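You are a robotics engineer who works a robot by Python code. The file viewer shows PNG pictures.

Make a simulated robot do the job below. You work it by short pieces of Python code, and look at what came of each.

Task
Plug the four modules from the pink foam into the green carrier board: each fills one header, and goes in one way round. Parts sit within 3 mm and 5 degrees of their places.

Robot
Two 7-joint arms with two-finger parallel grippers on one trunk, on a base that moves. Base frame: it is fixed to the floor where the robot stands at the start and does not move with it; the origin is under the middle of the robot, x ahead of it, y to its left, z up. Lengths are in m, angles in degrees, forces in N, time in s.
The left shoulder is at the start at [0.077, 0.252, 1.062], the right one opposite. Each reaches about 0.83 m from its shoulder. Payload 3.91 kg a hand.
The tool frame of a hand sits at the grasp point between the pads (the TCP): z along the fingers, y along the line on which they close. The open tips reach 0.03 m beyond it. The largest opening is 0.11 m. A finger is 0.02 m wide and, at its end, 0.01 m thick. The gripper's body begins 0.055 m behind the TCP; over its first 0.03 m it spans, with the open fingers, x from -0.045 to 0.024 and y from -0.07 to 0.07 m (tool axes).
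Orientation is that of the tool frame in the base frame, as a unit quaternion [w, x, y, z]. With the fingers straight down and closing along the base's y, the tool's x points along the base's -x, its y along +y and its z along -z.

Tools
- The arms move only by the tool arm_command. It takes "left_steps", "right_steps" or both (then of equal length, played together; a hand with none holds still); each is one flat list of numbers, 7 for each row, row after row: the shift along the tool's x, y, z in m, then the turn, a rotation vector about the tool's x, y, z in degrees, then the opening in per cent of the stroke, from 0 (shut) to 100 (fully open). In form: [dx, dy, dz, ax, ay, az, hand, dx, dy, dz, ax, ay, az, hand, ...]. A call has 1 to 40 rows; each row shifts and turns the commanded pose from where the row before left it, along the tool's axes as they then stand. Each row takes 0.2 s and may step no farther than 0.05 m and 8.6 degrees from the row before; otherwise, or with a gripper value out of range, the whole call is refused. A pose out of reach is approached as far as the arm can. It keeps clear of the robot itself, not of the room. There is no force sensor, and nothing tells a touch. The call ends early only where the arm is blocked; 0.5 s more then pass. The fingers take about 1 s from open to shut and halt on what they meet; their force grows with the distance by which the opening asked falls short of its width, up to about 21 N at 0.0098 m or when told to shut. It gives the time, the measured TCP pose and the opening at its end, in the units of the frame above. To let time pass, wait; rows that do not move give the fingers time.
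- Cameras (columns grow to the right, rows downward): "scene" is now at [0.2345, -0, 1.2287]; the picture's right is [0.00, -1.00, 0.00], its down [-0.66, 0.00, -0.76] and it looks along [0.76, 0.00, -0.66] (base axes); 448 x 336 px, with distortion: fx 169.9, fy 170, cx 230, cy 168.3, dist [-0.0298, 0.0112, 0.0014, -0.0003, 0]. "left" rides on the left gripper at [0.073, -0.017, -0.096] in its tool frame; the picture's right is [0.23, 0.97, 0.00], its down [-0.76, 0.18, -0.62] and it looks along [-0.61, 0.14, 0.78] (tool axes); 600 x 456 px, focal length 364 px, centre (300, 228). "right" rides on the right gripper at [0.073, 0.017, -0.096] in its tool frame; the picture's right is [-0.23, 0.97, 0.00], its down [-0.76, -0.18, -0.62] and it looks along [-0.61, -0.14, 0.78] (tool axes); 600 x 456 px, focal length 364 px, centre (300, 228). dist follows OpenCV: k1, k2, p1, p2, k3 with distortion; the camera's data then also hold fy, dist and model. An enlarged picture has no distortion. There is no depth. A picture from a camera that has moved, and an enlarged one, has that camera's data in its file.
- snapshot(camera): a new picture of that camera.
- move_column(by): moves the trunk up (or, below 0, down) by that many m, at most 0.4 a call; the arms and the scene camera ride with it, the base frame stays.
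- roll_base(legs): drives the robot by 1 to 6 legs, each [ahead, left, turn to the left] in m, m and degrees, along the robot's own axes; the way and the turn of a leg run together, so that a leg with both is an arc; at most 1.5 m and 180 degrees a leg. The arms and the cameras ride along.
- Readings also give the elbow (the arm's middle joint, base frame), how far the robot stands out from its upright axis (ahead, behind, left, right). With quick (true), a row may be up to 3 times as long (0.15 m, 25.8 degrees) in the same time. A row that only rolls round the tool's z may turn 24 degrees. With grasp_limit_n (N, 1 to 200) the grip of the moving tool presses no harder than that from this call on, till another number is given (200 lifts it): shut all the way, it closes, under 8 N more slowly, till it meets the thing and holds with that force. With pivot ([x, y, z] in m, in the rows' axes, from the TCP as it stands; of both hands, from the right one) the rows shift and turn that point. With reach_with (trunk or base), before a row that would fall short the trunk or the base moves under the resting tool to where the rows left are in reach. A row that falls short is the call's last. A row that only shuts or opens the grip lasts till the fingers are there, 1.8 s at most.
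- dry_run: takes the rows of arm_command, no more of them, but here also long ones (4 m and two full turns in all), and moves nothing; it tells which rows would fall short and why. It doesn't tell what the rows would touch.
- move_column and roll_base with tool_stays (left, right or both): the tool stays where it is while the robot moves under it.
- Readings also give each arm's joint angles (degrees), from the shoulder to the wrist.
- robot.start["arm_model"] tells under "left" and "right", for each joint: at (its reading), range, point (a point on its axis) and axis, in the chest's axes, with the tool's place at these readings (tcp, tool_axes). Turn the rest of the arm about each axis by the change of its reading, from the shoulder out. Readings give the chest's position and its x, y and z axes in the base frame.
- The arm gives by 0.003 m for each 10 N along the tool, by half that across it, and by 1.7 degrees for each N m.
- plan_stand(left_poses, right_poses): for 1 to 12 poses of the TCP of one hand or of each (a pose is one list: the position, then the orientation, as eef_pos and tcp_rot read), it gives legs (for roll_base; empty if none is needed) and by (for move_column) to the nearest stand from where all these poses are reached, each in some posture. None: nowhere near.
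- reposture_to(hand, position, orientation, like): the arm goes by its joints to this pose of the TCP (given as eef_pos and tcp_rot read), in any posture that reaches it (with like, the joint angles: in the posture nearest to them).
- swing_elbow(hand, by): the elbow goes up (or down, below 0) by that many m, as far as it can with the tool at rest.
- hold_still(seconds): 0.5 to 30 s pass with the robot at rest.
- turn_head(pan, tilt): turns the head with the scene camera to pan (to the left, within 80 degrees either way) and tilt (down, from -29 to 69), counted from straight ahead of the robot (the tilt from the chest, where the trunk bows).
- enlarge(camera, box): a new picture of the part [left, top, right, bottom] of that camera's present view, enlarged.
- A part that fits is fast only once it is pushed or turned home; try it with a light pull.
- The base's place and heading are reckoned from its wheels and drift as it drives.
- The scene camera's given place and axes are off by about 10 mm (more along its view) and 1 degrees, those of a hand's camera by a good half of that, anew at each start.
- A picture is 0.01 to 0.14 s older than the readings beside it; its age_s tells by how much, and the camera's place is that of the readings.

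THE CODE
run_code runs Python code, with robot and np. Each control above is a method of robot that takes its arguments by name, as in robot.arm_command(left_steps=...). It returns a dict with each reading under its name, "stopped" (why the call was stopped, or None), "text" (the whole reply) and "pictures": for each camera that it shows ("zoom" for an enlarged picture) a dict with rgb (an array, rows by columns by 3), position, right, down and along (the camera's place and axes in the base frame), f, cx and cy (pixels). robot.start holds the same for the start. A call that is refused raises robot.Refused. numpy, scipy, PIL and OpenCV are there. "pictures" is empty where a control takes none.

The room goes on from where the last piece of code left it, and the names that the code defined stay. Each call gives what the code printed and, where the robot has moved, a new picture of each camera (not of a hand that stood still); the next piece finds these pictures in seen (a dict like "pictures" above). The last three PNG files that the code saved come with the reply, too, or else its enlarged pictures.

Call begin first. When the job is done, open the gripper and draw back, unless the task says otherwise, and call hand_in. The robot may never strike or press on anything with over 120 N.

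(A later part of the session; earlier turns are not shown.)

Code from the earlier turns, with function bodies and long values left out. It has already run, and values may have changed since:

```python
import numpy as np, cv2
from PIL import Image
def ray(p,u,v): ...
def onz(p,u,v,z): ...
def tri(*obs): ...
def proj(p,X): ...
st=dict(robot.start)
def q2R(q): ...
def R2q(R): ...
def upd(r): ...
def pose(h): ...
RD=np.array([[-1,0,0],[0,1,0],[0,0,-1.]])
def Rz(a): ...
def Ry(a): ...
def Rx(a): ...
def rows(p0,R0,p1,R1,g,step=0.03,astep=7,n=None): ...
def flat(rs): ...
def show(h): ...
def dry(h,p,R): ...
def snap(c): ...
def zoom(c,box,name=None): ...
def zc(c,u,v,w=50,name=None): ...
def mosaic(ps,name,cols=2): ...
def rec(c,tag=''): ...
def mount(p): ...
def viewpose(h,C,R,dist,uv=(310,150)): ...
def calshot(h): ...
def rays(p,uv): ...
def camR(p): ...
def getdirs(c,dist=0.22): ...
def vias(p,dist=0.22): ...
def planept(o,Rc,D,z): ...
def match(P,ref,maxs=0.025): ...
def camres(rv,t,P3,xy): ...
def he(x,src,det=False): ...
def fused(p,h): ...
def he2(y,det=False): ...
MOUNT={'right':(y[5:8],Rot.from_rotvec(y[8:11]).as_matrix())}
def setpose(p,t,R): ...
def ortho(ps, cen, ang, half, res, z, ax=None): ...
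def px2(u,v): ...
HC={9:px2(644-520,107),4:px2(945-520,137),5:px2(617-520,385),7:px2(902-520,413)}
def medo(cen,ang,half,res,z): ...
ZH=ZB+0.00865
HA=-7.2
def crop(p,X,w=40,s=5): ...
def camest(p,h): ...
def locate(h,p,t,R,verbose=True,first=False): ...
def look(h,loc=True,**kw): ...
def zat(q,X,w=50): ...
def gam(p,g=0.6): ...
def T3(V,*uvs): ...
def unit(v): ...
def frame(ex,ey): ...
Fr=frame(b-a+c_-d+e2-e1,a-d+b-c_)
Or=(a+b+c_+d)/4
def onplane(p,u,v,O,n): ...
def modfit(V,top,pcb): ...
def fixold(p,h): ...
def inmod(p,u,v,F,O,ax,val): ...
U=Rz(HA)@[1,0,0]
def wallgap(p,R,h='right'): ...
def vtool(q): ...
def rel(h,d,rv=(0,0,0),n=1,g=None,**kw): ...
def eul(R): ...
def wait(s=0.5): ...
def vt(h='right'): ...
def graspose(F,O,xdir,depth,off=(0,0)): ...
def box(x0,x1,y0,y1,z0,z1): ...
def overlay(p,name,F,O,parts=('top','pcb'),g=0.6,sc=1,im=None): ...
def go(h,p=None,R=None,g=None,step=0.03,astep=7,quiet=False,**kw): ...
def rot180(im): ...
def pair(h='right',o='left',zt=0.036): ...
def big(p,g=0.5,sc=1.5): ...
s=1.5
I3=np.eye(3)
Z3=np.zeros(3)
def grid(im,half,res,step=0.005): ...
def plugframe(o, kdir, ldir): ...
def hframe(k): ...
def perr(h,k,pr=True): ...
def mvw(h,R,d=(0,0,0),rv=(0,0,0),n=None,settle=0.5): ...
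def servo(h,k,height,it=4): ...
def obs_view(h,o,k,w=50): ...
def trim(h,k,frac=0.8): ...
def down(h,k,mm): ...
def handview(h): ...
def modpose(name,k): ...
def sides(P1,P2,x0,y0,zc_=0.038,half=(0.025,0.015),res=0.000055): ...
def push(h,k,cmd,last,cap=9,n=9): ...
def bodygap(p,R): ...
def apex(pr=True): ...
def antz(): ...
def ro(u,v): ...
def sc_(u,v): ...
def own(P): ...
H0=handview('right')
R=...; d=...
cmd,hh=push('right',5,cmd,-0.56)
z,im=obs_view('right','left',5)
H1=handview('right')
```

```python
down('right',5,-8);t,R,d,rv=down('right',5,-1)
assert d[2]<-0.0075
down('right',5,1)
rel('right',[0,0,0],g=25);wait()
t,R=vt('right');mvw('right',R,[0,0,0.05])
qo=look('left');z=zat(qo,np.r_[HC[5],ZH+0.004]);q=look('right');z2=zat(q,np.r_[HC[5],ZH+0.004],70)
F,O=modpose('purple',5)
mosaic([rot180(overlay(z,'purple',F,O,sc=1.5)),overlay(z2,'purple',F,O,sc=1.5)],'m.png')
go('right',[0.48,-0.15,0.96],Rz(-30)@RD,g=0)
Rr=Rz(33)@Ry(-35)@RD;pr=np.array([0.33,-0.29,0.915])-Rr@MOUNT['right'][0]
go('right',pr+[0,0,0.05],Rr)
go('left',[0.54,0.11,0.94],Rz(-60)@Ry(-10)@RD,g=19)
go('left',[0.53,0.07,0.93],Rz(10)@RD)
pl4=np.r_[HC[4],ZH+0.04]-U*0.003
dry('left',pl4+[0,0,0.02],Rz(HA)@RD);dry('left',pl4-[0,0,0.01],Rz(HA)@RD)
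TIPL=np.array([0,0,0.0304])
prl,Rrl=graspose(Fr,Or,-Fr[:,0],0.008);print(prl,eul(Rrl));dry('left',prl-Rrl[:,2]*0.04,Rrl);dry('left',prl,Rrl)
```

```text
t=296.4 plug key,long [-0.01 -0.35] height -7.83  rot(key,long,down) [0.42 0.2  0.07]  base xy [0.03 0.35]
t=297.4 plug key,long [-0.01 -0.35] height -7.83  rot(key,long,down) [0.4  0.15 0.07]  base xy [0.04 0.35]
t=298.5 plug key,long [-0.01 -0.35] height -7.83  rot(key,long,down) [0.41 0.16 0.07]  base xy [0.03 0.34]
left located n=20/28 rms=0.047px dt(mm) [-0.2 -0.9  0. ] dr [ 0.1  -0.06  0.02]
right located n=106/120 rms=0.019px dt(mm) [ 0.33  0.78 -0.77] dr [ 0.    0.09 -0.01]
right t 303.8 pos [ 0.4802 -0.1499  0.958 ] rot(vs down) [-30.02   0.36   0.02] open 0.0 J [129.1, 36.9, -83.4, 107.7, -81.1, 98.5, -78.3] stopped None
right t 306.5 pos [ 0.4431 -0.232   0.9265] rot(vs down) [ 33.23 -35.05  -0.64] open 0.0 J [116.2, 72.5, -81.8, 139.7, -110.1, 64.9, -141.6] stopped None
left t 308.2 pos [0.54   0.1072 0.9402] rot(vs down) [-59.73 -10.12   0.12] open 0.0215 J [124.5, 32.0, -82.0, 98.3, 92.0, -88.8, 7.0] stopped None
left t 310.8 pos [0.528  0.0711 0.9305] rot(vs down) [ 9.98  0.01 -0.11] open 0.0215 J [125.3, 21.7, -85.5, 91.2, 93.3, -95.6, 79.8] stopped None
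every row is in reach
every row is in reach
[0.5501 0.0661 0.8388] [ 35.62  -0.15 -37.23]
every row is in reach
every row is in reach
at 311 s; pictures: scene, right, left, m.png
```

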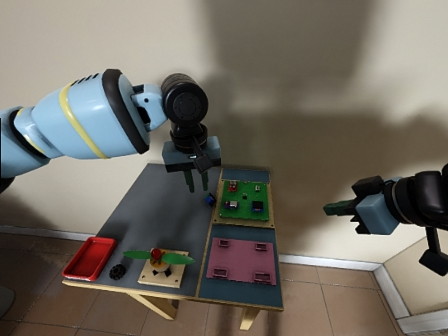

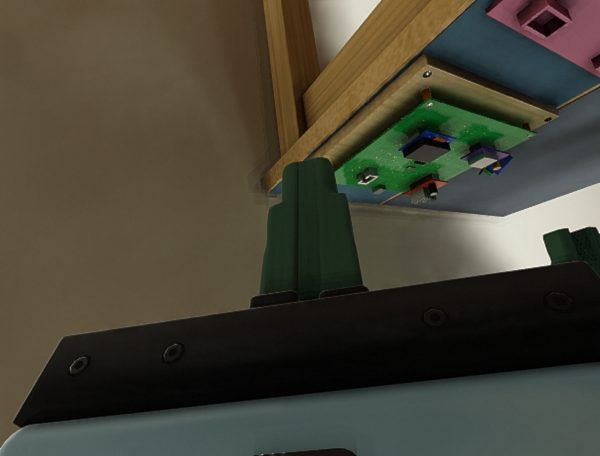

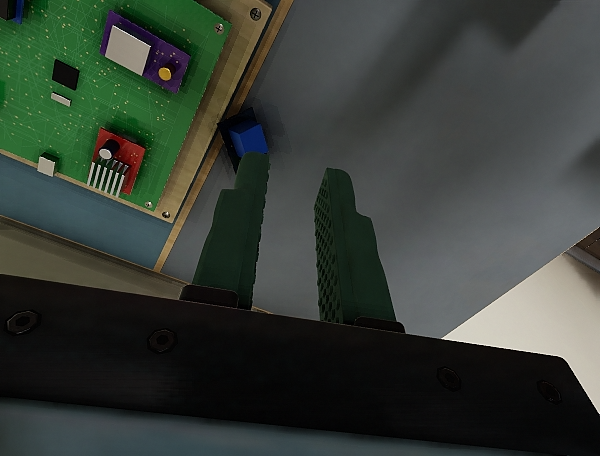

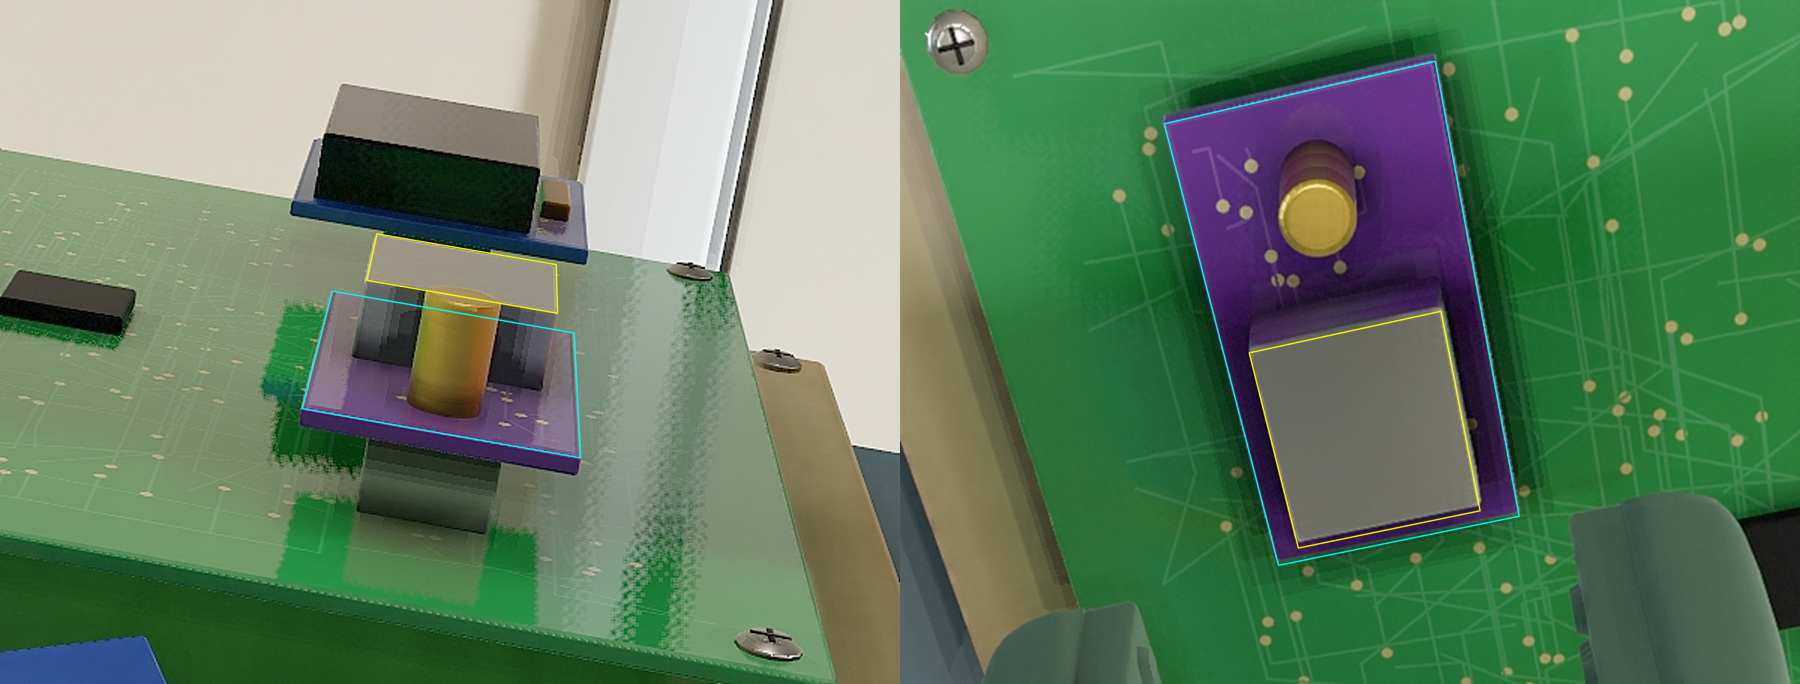

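```python
go('left',prl-Rrl[:,2]*0.05+[0,0,0.02],Rrl)
go('left',prl-Rrl[:,2]*0.024,Rrl);wait()
q=look('left');z=zat(q,Or+Fr@[0.003,0,0.003],90);Lz=z;Image.fromarray(overlay(z,'relay',Fr,Or,sc=2)).save('m.png')
tl,Rl_=vtool(q);print('tip in module',Fr.T@(tl+Rl_@TIPL-Or),eul(Rl_),eul(Rrl),st['left_opening'])
```

```text
left t 312.7 pos [0.5326 0.0913 0.8982] rot(vs down) [ 35.42  -0.11 -37.25] open 0.0215 J [110.7, 43.9, -78.9, 114.9, 73.3, -60.4, 107.6] stopped None
left t 313.6 pos [0.5409 0.0773 0.8585] rot(vs down) [ 35.95   0.11 -36.99] open 0.0215 J [108.5, 41.0, -82.2, 111.5, 68.9, -57.0, 108.6] stopped None
left located n=30/36 rms=0.023px dt(mm) [ 0.3  -0.17 -0.95] dr [-0.04  0.03 -0.04]
tip in module [-0.0001 -0.0012  0.0153] [ 35.93   0.12 -36.97] [ 35.62  -0.15 -37.23] 0.0215
at 314 s; pictures: scene, left, m.png
```

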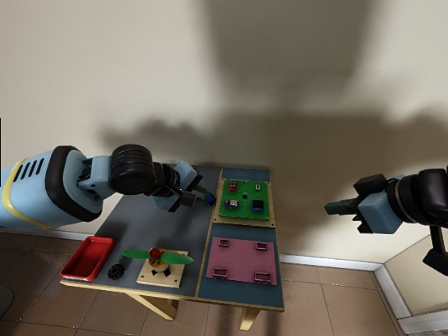

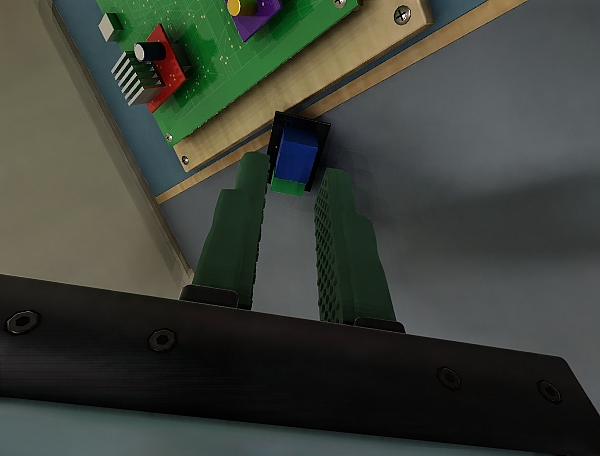

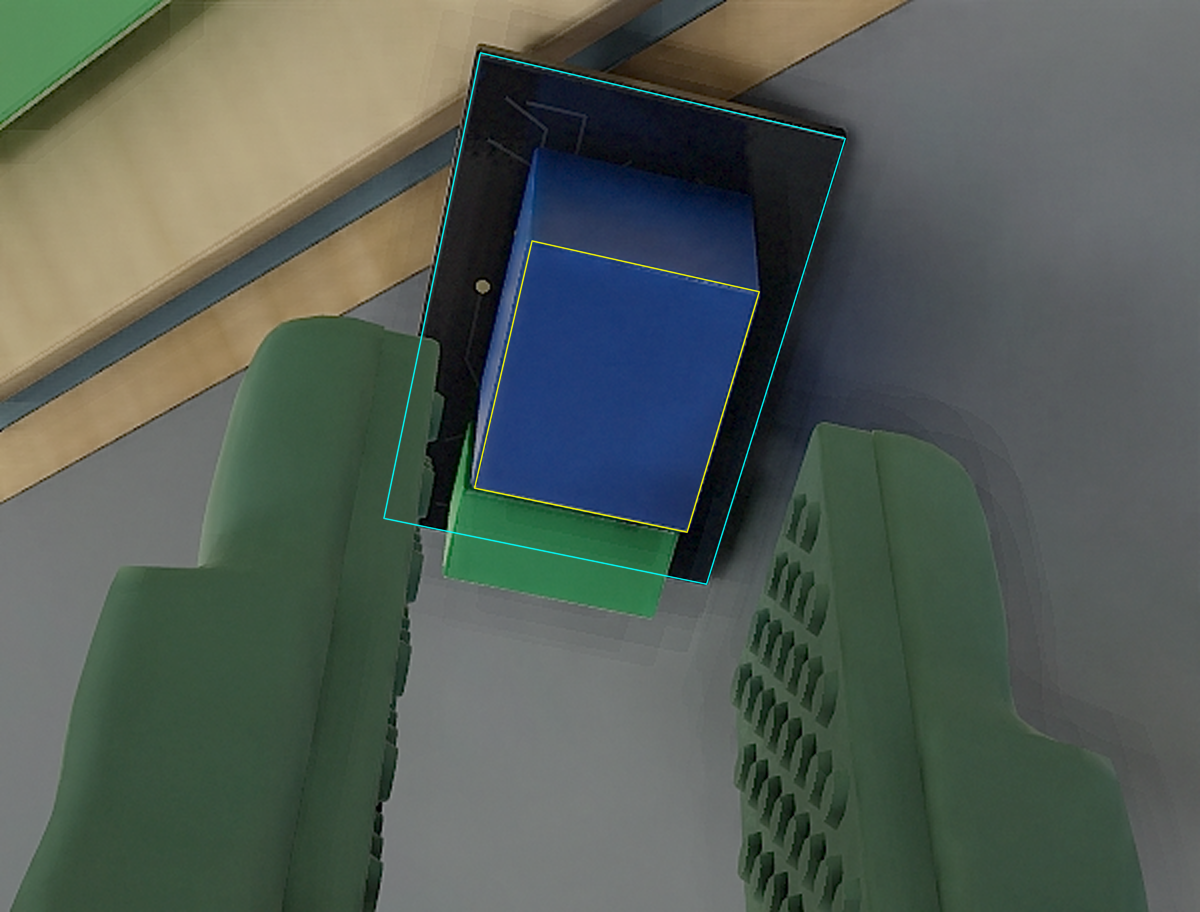

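```python
a=inmod(Lz,437/2,341/2,Rl_,tl,2,0.0292);b=inmod(Lz,818/2,423/2,Rl_,tl,2,0.0292);print(a,b)
TIPL=np.array([((a[0]+b[0])/2-10.0)/1000,(a[1]+b[1])/2000,0.0304]);print(TIPL)
def tipl():
    q=look('left');t,R=vtool(q);c=Fr.T@(t+R@TIPL-Or);print('tip',c*1000,q['raw']['loc']);return c,R,q
c,R,q=tipl();mvw('left',R,np.round(Fr@(np.array([0,-0.0002,0.002])-c),3),n=4)
c,R,q=tipl();mvw('left',R,np.round(Fr@(np.array([0,-0.0002,-0.0075])-c),3),n=4)
c,R,q=tipl();show('left')
z=zat(q,Or+Fr@[0.003,0,0.003],90);Image.fromarray(overlay(z,'relay',Fr,Or,sc=1.5)).save('m.png')
```

```text
[  9.72 -11.49  29.2 ] [ 9.63 11.58 29.2 ]
[-0.0003  0.      0.0304]
left located n=29/34 rms=0.018px dt(mm) [ 0.31 -0.16 -0.92] dr [-0.04  0.03 -0.04]
tip [ 0.2062 -1.1228 15.305 ] True
left located n=31/39 rms=0.015px dt(mm) [-0.5   0.06  0.21] dr [ 0.04 -0.02 -0.08]
tip [-0.1377 -0.1965  2.4452] True
left located n=30/39 rms=0.022px dt(mm) [-0.3   0.01 -0.36] dr [ 0.02  0.02 -0.04]
tip [ 0.6043  0.2883 -7.5616] True
left t 317.2 pos [0.5505 0.0663 0.8389] rot(vs down) [ 35.96   0.08 -36.88] open 0.0215 J [106.6, 38.6, -82.9, 108.6, 66.9, -55.7, 108.3] stopped None
at 317 s; pictures: scene, left, m.png
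```

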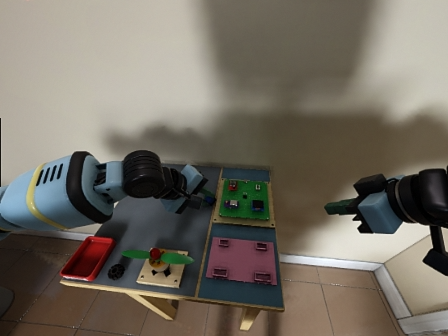

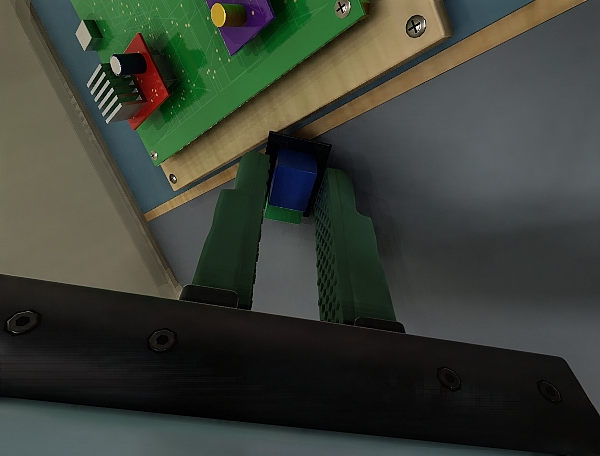

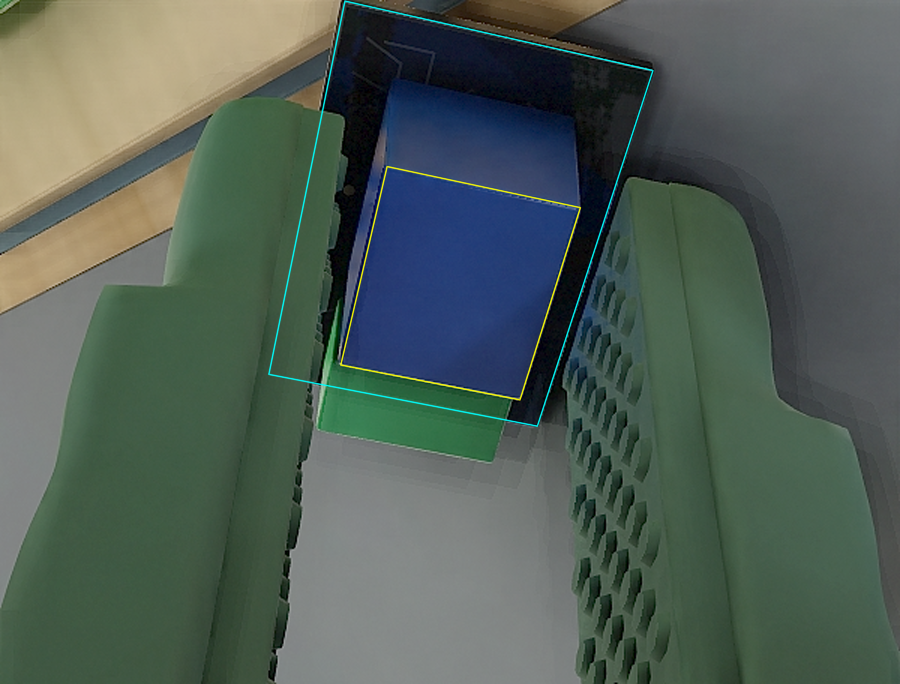

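```python
rel('left',[0,0,0],g=0,grasp_limit_n=7);wait();show('left')
rel('left',[0,0,0],g=0,grasp_limit_n=200);wait();show('left')
assert 0.013<st['left_opening']<0.016
H0=handview('left')
mvw('left',R,[0,0,0.06],n=8);show('left')
H1=handview('left');Image.fromarray(big((H0['rgb']//2+H1['rgb']//2),0.6)).save('m3.png')
go('left',[0.545,0.03,0.93],Rz(42)@RD)
go('left',[0.55,-0.05,0.925],Rz(42)@RD)
go('right',pr,Rr);wait()
P1=pair('left','right',zt=0.042)
go('left',[0.55,-0.05,0.925],Rz(-42)@RD);wait()
P2=pair('left','right',zt=0.042)
mosaic([big(P1['zo']),big(P2['zo'])],'m.png')
def own(P,dx=0.008):
    z=zat(P['qh'],P['t']+P['R']@[dx,0,0.03],75);return setpose(z,P['R'].T@(z['position']-P['t']),P['R'].T@camR(z))
TH=own(P2,0.0);Image.fromarray(big(TH,0.5,2)).save('m2.png')
```

```text
left t 318.7 pos [0.5506 0.0662 0.8393] rot(vs down) [ 35.96   0.08 -36.88] open 0.0151 J [106.6, 38.6, -82.9, 108.6, 66.8, -55.7, 108.3] stopped None
left t 319.9 pos [0.5506 0.0662 0.8393] rot(vs down) [ 35.96   0.08 -36.88] open 0.0148 J [106.7, 38.6, -82.9, 108.6, 66.8, -55.7, 108.3] stopped None
left t 322.4 pos [0.5506 0.0671 0.8992] rot(vs down) [ 35.96   0.08 -36.88] open 0.0148 J [111.9, 38.6, -79.7, 109.7, 73.0, -60.8, 108.2] stopped None
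left t 324.1 pos [0.5441 0.029  0.9301] rot(vs down) [41.84  0.    0.  ] open 0.0148 J [124.9, 13.9, -85.1, 82.5, 92.0, -95.9, 110.6] stopped None
left t 325.1 pos [ 0.5498 -0.049   0.9243] rot(vs down) [41.84 -0.07 -0.15] open 0.0148 J [124.9, 0.3, -86.0, 68.3, 91.2, -94.8, 109.9] stopped None
right t 326.0 pos [ 0.4435 -0.2309  0.8749] rot(vs down) [ 33.12 -35.23   0.09] open 0.0 J [111.6, 73.0, -85.3, 139.6, -117.8, 60.1, -140.5] stopped None
left located n=106/126 rms=0.021px dt(mm) [-0.33 -1.22 -0.61] dr [ 0.12  0.04 -0.04]
right located n=11/15 rms=0.023px dt(mm) [-0.13  0.56 -0.16] dr [0.01 0.02 0.07]
left t 329.3 pos [ 0.551  -0.0514  0.9261] rot(vs down) [-41.94   0.16   0.43] open 0.0148 J [125.6, -0.5, -84.6, 67.6, 90.8, -96.5, 26.4] stopped None
left located n=93/103 rms=0.024px dt(mm) [-0.18 -0.58  0.08] dr [-0.04  0.07  0.01]
right located n=9/15 rms=0.043px dt(mm) [-0.07  0.56 -0.23] dr [0.01 0.01 0.07]
at 330 s; pictures: scene, right, left, m3.png, m.png, m2.png
```

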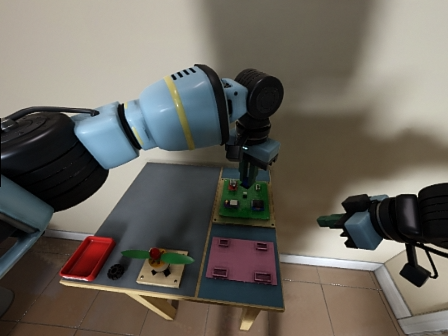

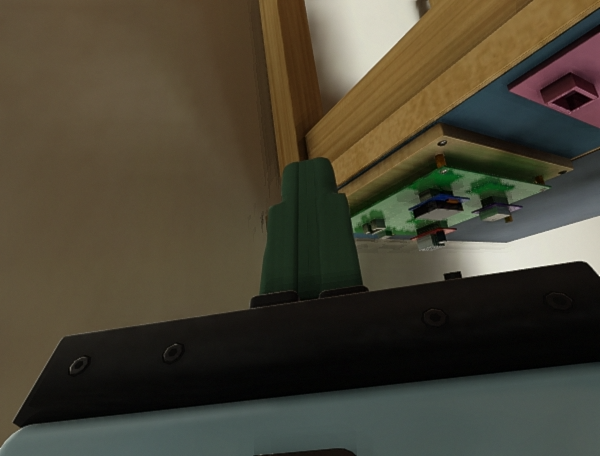

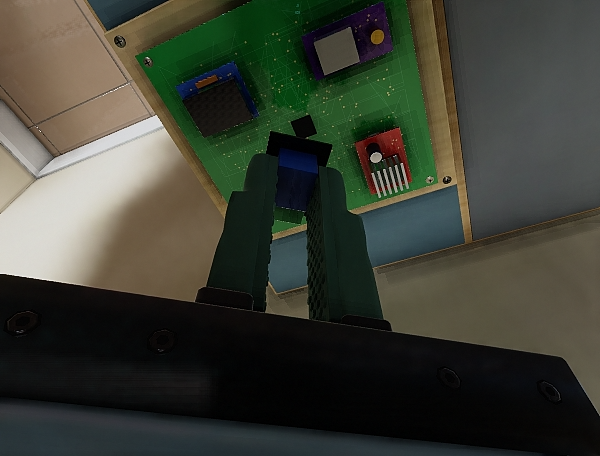

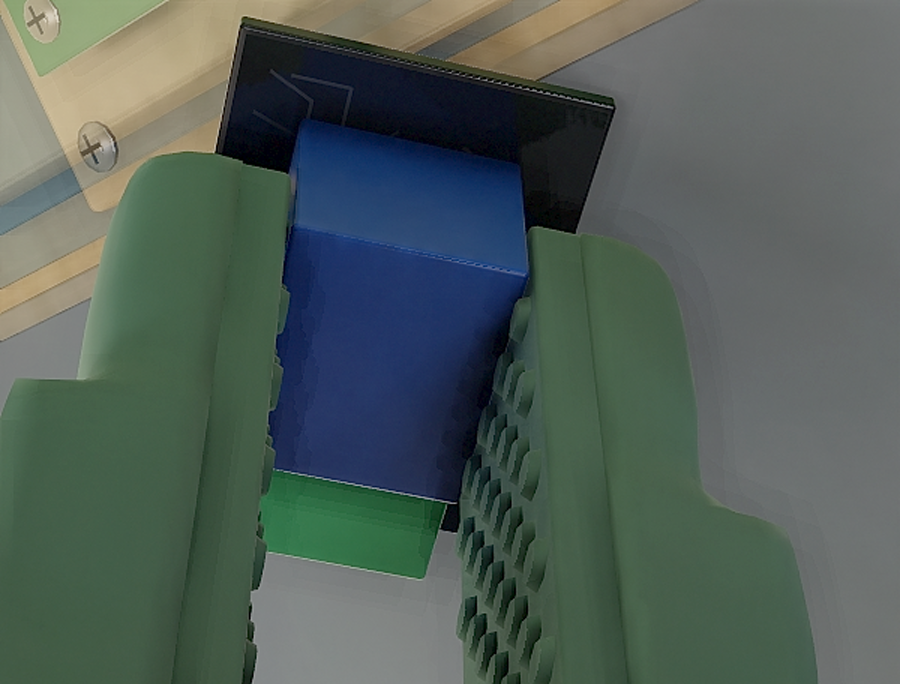

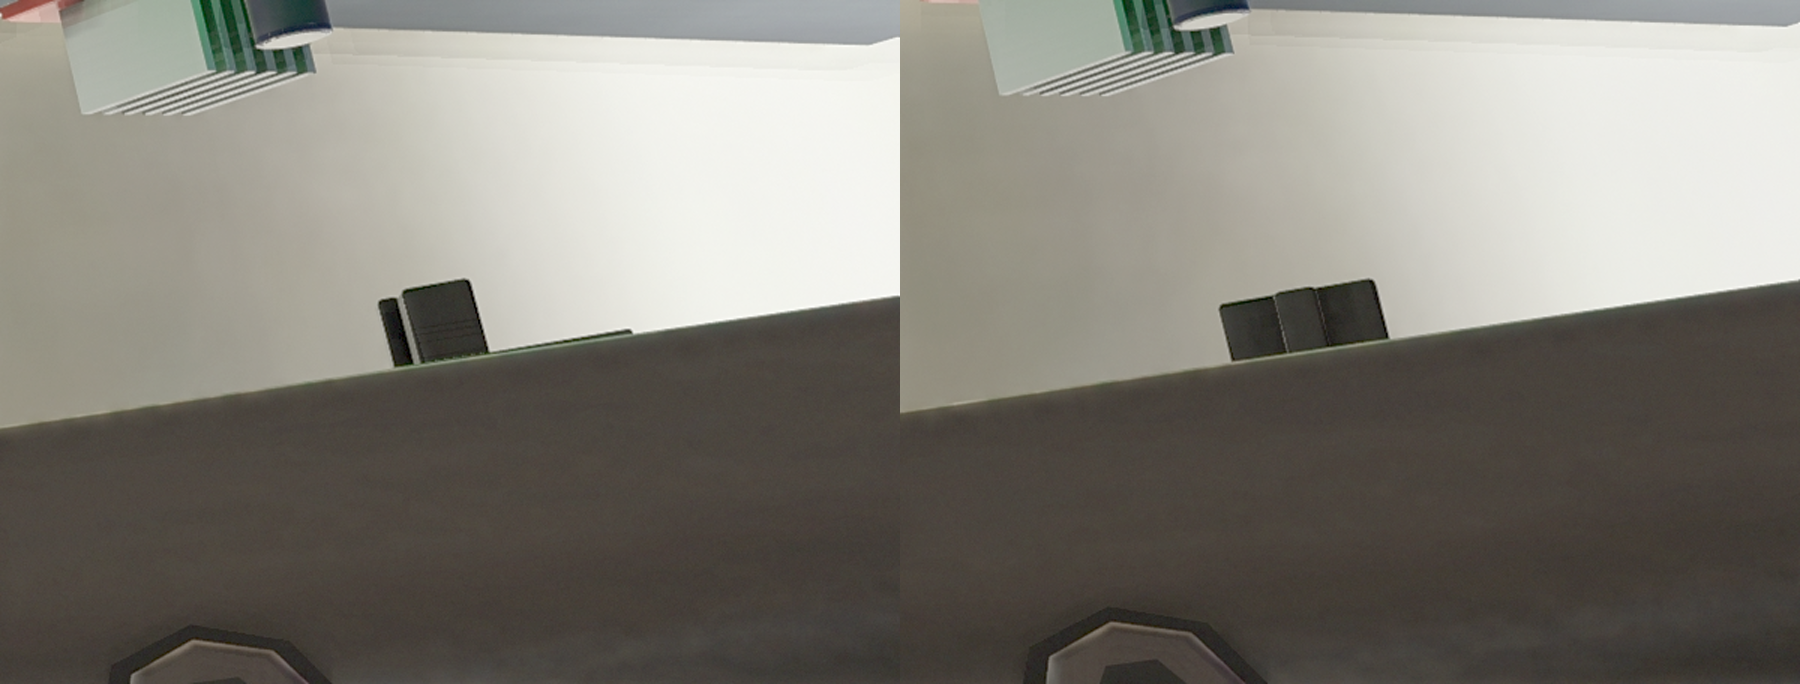

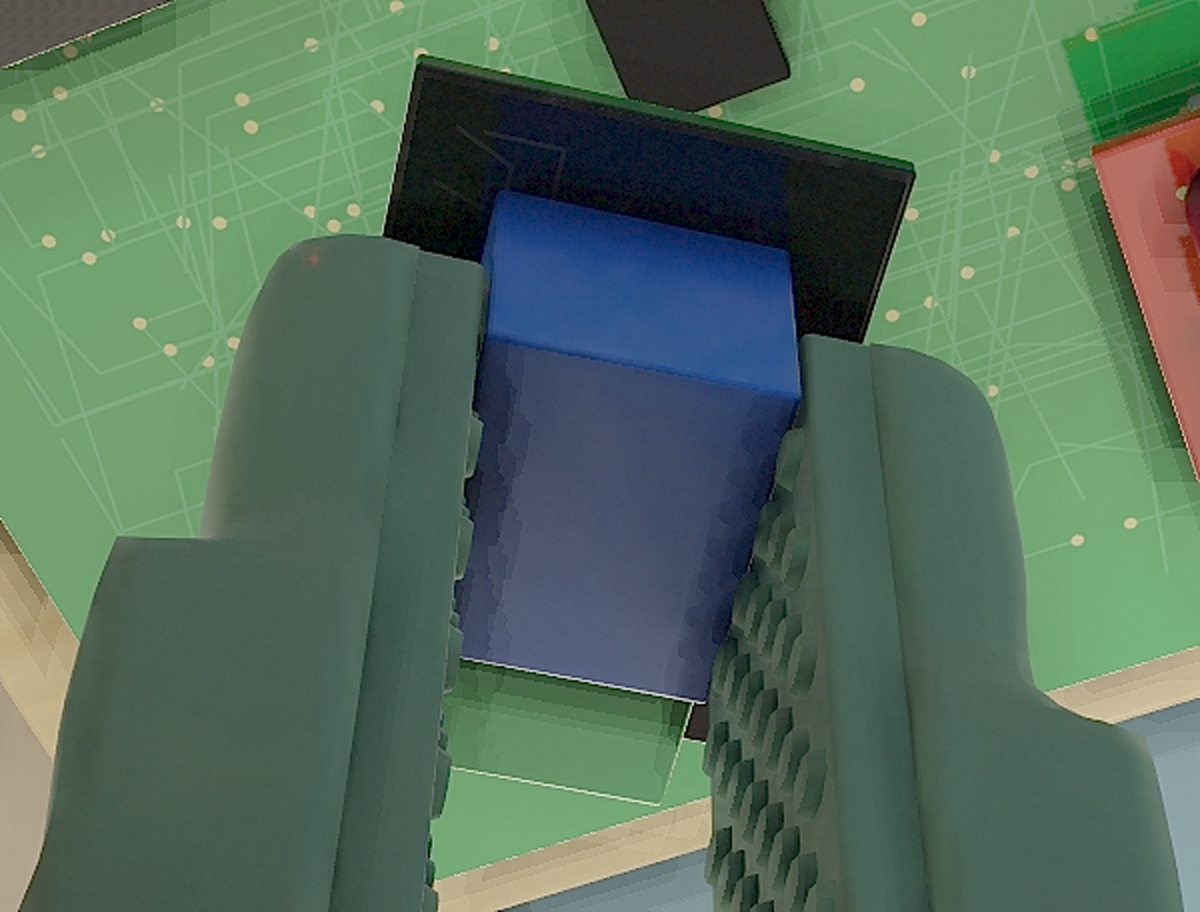

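```python
go('right',pr+[0.01,0.0,0.028],Rr);wait()
P2=pair('left','right',zt=0.042)
go('left',[0.55,-0.05,0.925],Rz(42)@RD);wait()
P1=pair('left','right',zt=0.042)
mosaic([big(P1['zo']),big(P2['zo'])],'m.png');print(P1['qo']['t'],P2['qo']['t'])
```

```text
right t 330.5 pos [ 0.4525 -0.2321  0.9032] rot(vs down) [ 32.99 -34.81   0.38] open 0.0 J [115.3, 72.1, -82.4, 137.6, -110.5, 63.1, -143.2] stopped None
left located n=89/105 rms=0.021px dt(mm) [-0.15 -0.63  0.05] dr [-0.04  0.07  0.01]
right located n=68/74 rms=0.024px dt(mm) [ 0.24  0.28 -0.17] dr [ 0.03 -0.04 -0.01]
left t 333.8 pos [ 0.5494 -0.0509  0.9255] rot(vs down) [41.94 -0.04  0.11] open 0.0148 J [125.8, 0.1, -85.2, 68.4, 91.5, -95.7, 110.5] stopped None
left located n=100/126 rms=0.015px dt(mm) [-0.65 -0.42 -1.17] dr [ 0.09  0.02 -0.01]
right located n=67/72 rms=0.030px dt(mm) [ 0.28  0.27 -0.23] dr [ 0.03 -0.05  0.  ]
[ 0.3404 -0.2901  0.9436] [ 0.3403 -0.2901  0.9436]
at 334 s; pictures: scene, right, left, m.png
```

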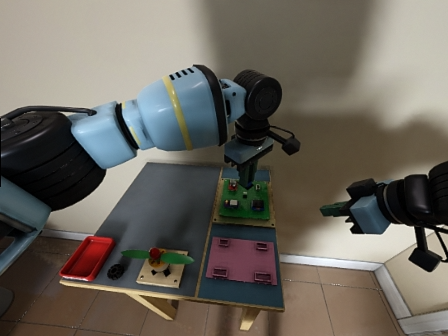

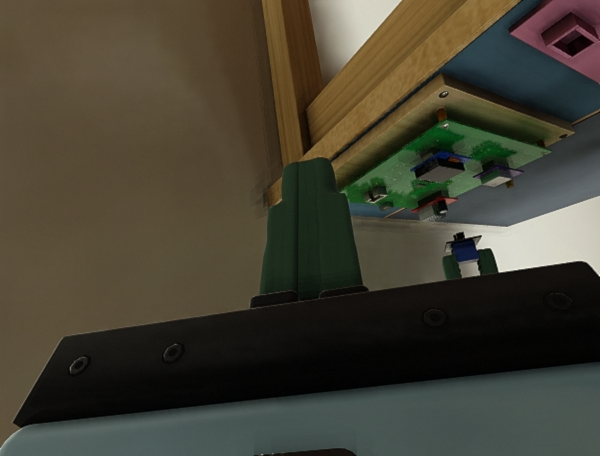

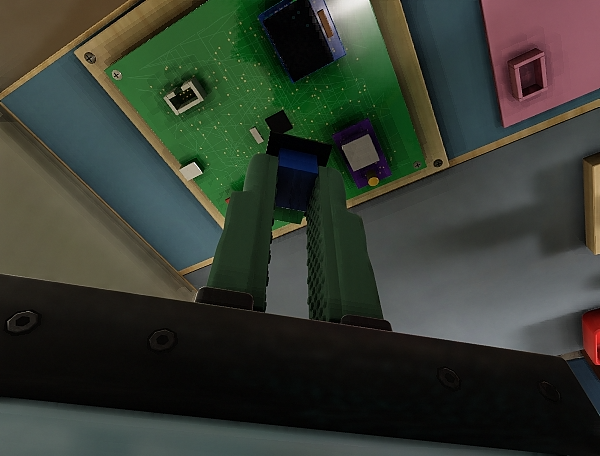

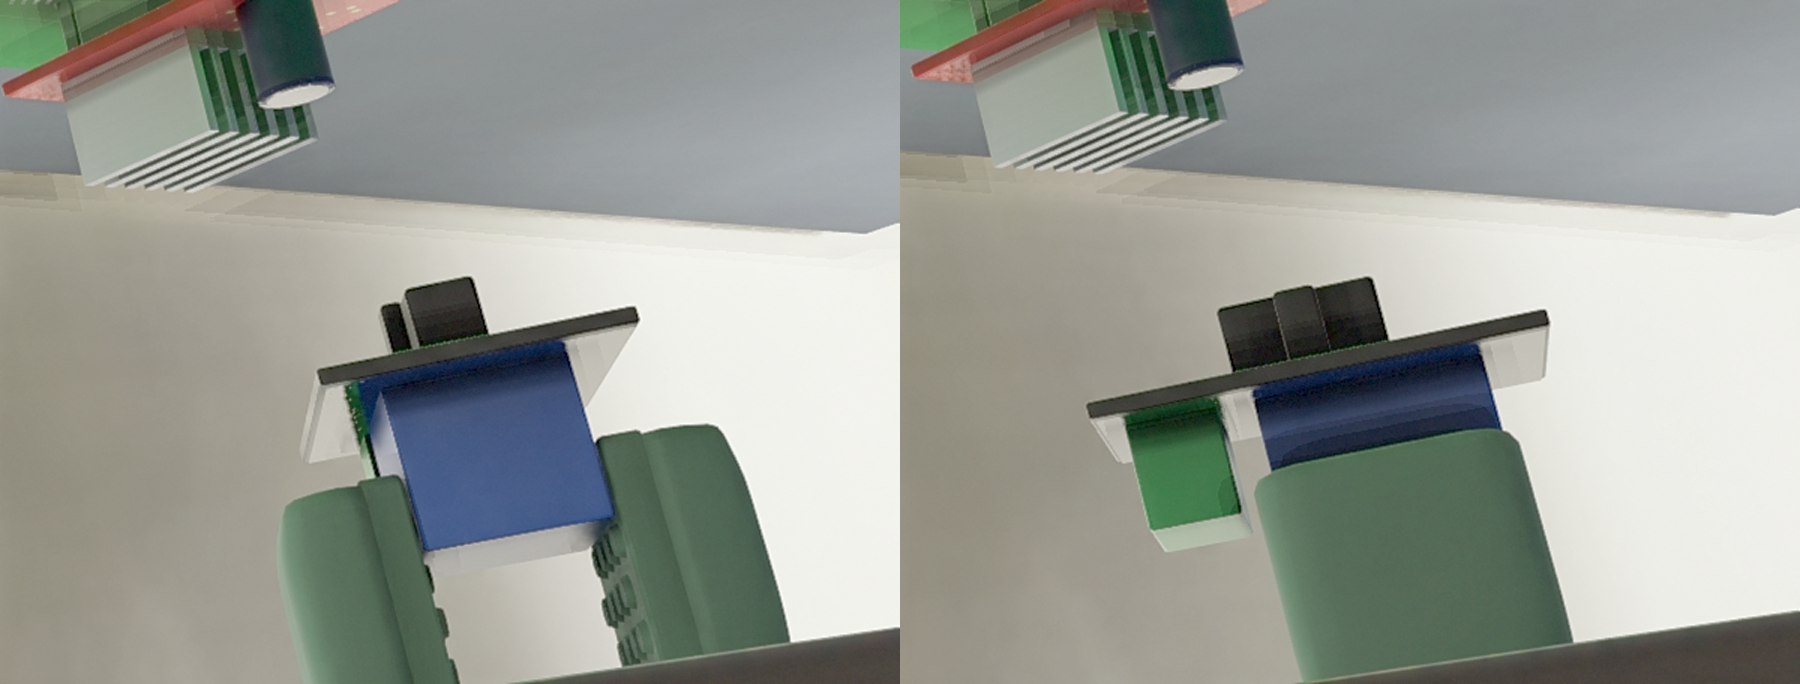

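```python
V=[P1['to'],P2['to']]
X=T3(V,(403/s,289/s),(471/s,276/s));Y=T3(V,(316/s,370/s),(646/s,309/s))
print(inmod(V[0],472/s,276/s,I3,Z3,0,X[0]),inmod(V[1],317/s,309/s,I3,Z3,1,X[1]),inmod(V[0],635/s,306/s,I3,Z3,0,Y[0]),inmod(V[1],186/s,405/s,I3,Z3,1,Y[1]))
print(inmod(TH,420/2,55/2,I3,Z3,2,Y[2]),inmod(TH,914/2,162/2,I3,Z3,2,Y[2]),inmod(TH,417/2,66/2,I3,Z3,2,Y[2]-0.0016),inmod(TH,384/2,235/2,I3,Z3,2,Y[2]-0.0016),inmod(TH,916/2,174/2,I3,Z3,2,Y[2]-0.0016),inmod(TH,864/2,342/2,I3,Z3,2,Y[2]-0.0016))
print('far corner',T3(V,(307/s,463/s),(189/s,418/s)))
mosaic(sides(P1,P2,X[0],X[1],0.04,(0.025,0.015)),'m.png')
```

```text
[ 0.0029 -0.003   0.0471] [0.03 0.03]
[ 0.0152 -0.0129  0.039 ] [0.02 0.02]
[ 2.94  2.86 47.08] [-10.22  -2.97  47.1 ] [15.25 12.92 39.18] [-22.51 -12.86  39.03]
[ 15.17 -12.74  39.04] [15.3  12.86 39.04] [ 15.29 -12.81  37.44] [  5.83 -12.8   37.44] [15.41 12.82 37.44] [ 5.53 12.9  37.44]
[-0.0226 -0.0126  0.0377] [0.15 0.15]
far corner [-0.0226 -0.0126  0.0377]
at 334 s; pictures: m.png
```

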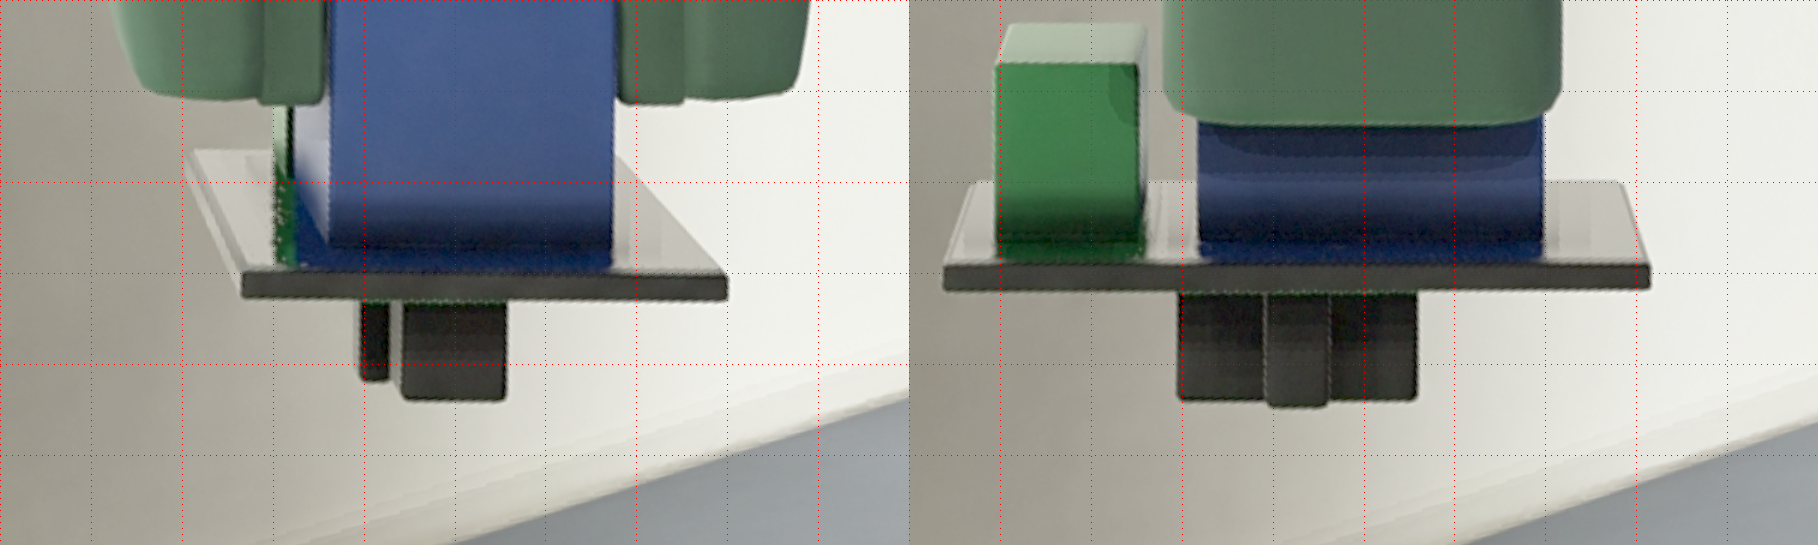

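```python
PL=plugframe([-3.63,-0.02,47.05],[-0.06,-25.8,-0.16],[37.7,-0.1,0.0])
go('left',[0.585,-0.09,0.915],Rz(HA)@RD);wait();print(st['stands out'])
servo('left',4,0.015,1);servo('left',4,0.003,3);show('left')
z,im=obs_view('left','right',4);Image.fromarray(rot180(im)).save('m.png')
```

```text
left t 336.3 pos [ 0.5845 -0.0905  0.9148] rot(vs down) [-7.11 -0.24 -0.1 ] open 0.0148 J [125.5, -12.0, -85.8, 45.9, 89.7, -94.6, 50.8] stopped None
[0.635, 0.312, 0.317, 0.625]
t=336.8 plug key,long [-2.33  3.59] height 36.68  rot(key,long,down) [ 0.14  0.39 -0.23]  base xy [-3.27  2.76]
t=338.1 plug key,long [0.09 0.54] height 15.50  rot(key,long,down) [0.11 0.36 0.28]  base xy [-0.54 -0.02]
t=338.1 plug key,long [0.09 0.53] height 15.50  rot(key,long,down) [0.1  0.37 0.28]  base xy [-0.54 -0.02]
t=339.4 plug key,long [-1.06 -0.07] height 2.27  rot(key,long,down) [ 0.02 -0.13 -0.23]  base xy [0.2  1.04]
t=340.5 plug key,long [ 0.44 -0.38] height 3.77  rot(key,long,down) [ 0.05 -0.15  0.26]  base xy [ 0.32 -0.48]
t=341.5 plug key,long [-0.55 -0.07] height 2.60  rot(key,long,down) [-0.48 -0.06 -0.24]  base xy [0.13 0.54]
left t 341.5 pos [ 0.5869 -0.0926  0.8807] rot(vs down) [-7.11  0.36  0.32] open 0.0148 J [122.2, -13.8, -86.9, 42.4, 87.6, -92.6, 49.0] stopped None
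at 342 s; pictures: scene, left, m.png
```

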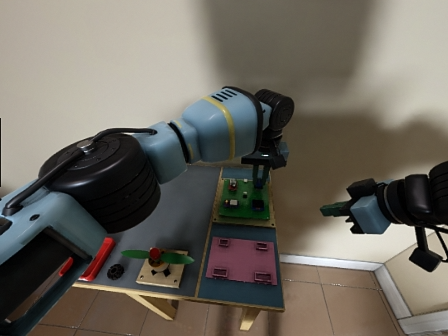

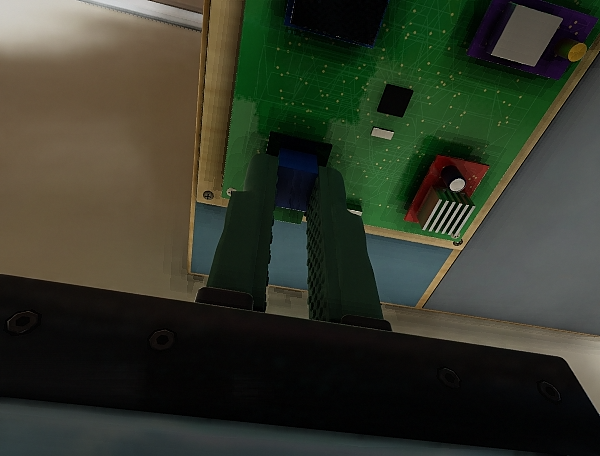

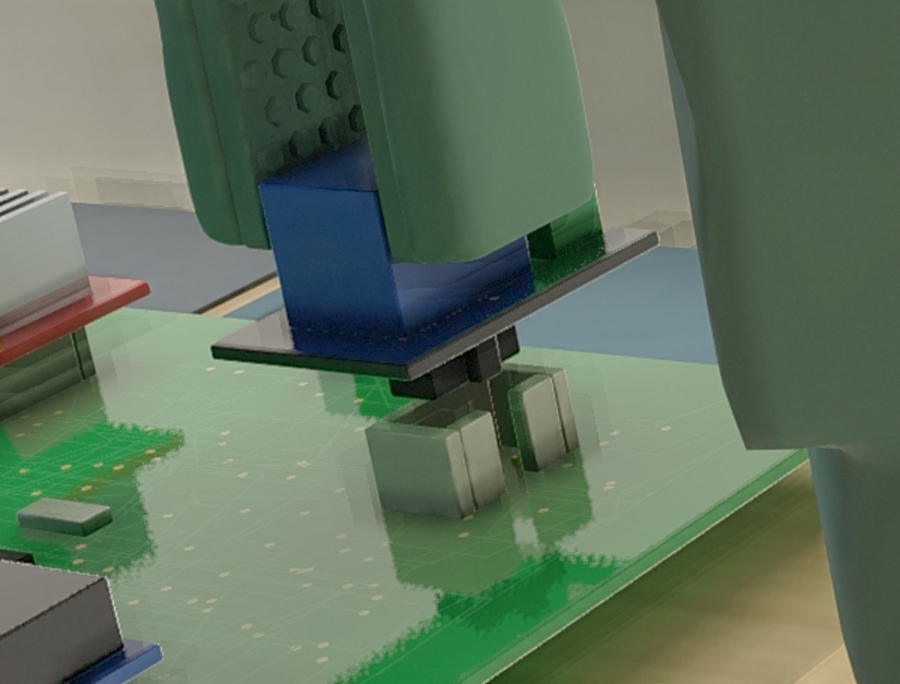

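```python
H0=handview('left')
t,R=vt('left');mvw('left',R,rv=hframe(4)@[0,0.5,0]);perr('left',4)
t,R,d,rv=down('left',4,1)
cmd=d[2]*1000
for i in range(4):
    if np.abs(hframe(4).T@d)[:2].max()>0.00036: print('off centre');break
    if cmd<-1.2: break
    t,R,d,rv=down('left',4,1);cmd-=1
print('cmd',cmd)
z,im=obs_view('left','right',4);H1=handview('left')
mosaic([rot180(im),big((H0['rgb']//2+H1['rgb']//2),0.6)],'m.png')
```

```text
t=342.4 plug key,long [-0.36 -0.02] height 2.55  rot(key,long,down) [-0.41  0.44 -0.23]  base xy [0.06 0.35]
t=343.5 plug key,long [-0.37 -0.03] height 1.42  rot(key,long,down) [-0.42  0.44 -0.23]  base xy [0.08 0.36]
off centre
cmd 1.42216651532312
at 344 s; pictures: scene, m.png
```

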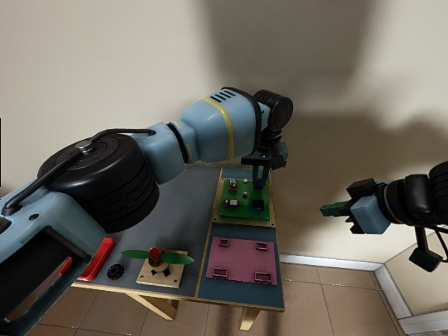

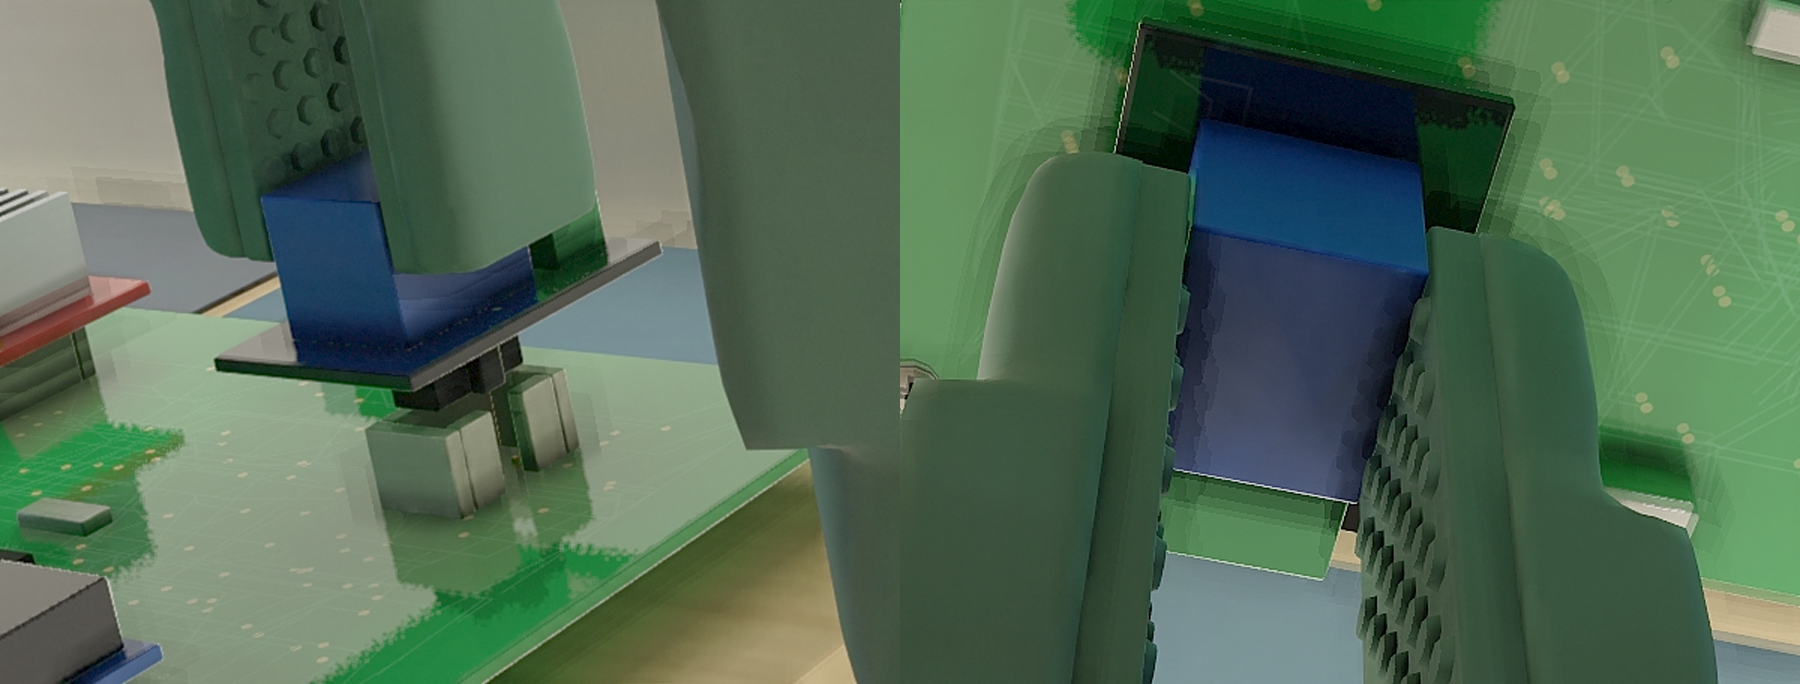

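```python
t,R=vt('left');mvw('left',R,rv=hframe(4)@[0,0.5,0]);t,R,d,rv=perr('left',4)
cmd=d[2]*1000
for i in range(4):
    if np.abs(hframe(4).T@d)[:2].max()>0.00036: print('off centre');break
    if cmd<-1.2: break
    t,R,d,rv=down('left',4,1);cmd-=1
print('cmd',cmd)
z,im=obs_view('left','right',4);H1=handview('left')
mosaic([rot180(im),big((H0['rgb']//2+H1['rgb']//2),0.6)],'m.png')
```

```text
t=344.4 plug key,long [ 0.74 -0.17] height 1.40  rot(key,long,down) [-0.36  0.94 -0.24]  base xy [ 0.07 -0.76]
off centre
cmd 1.3952193140076563
at 344 s; pictures: scene, m.png
```

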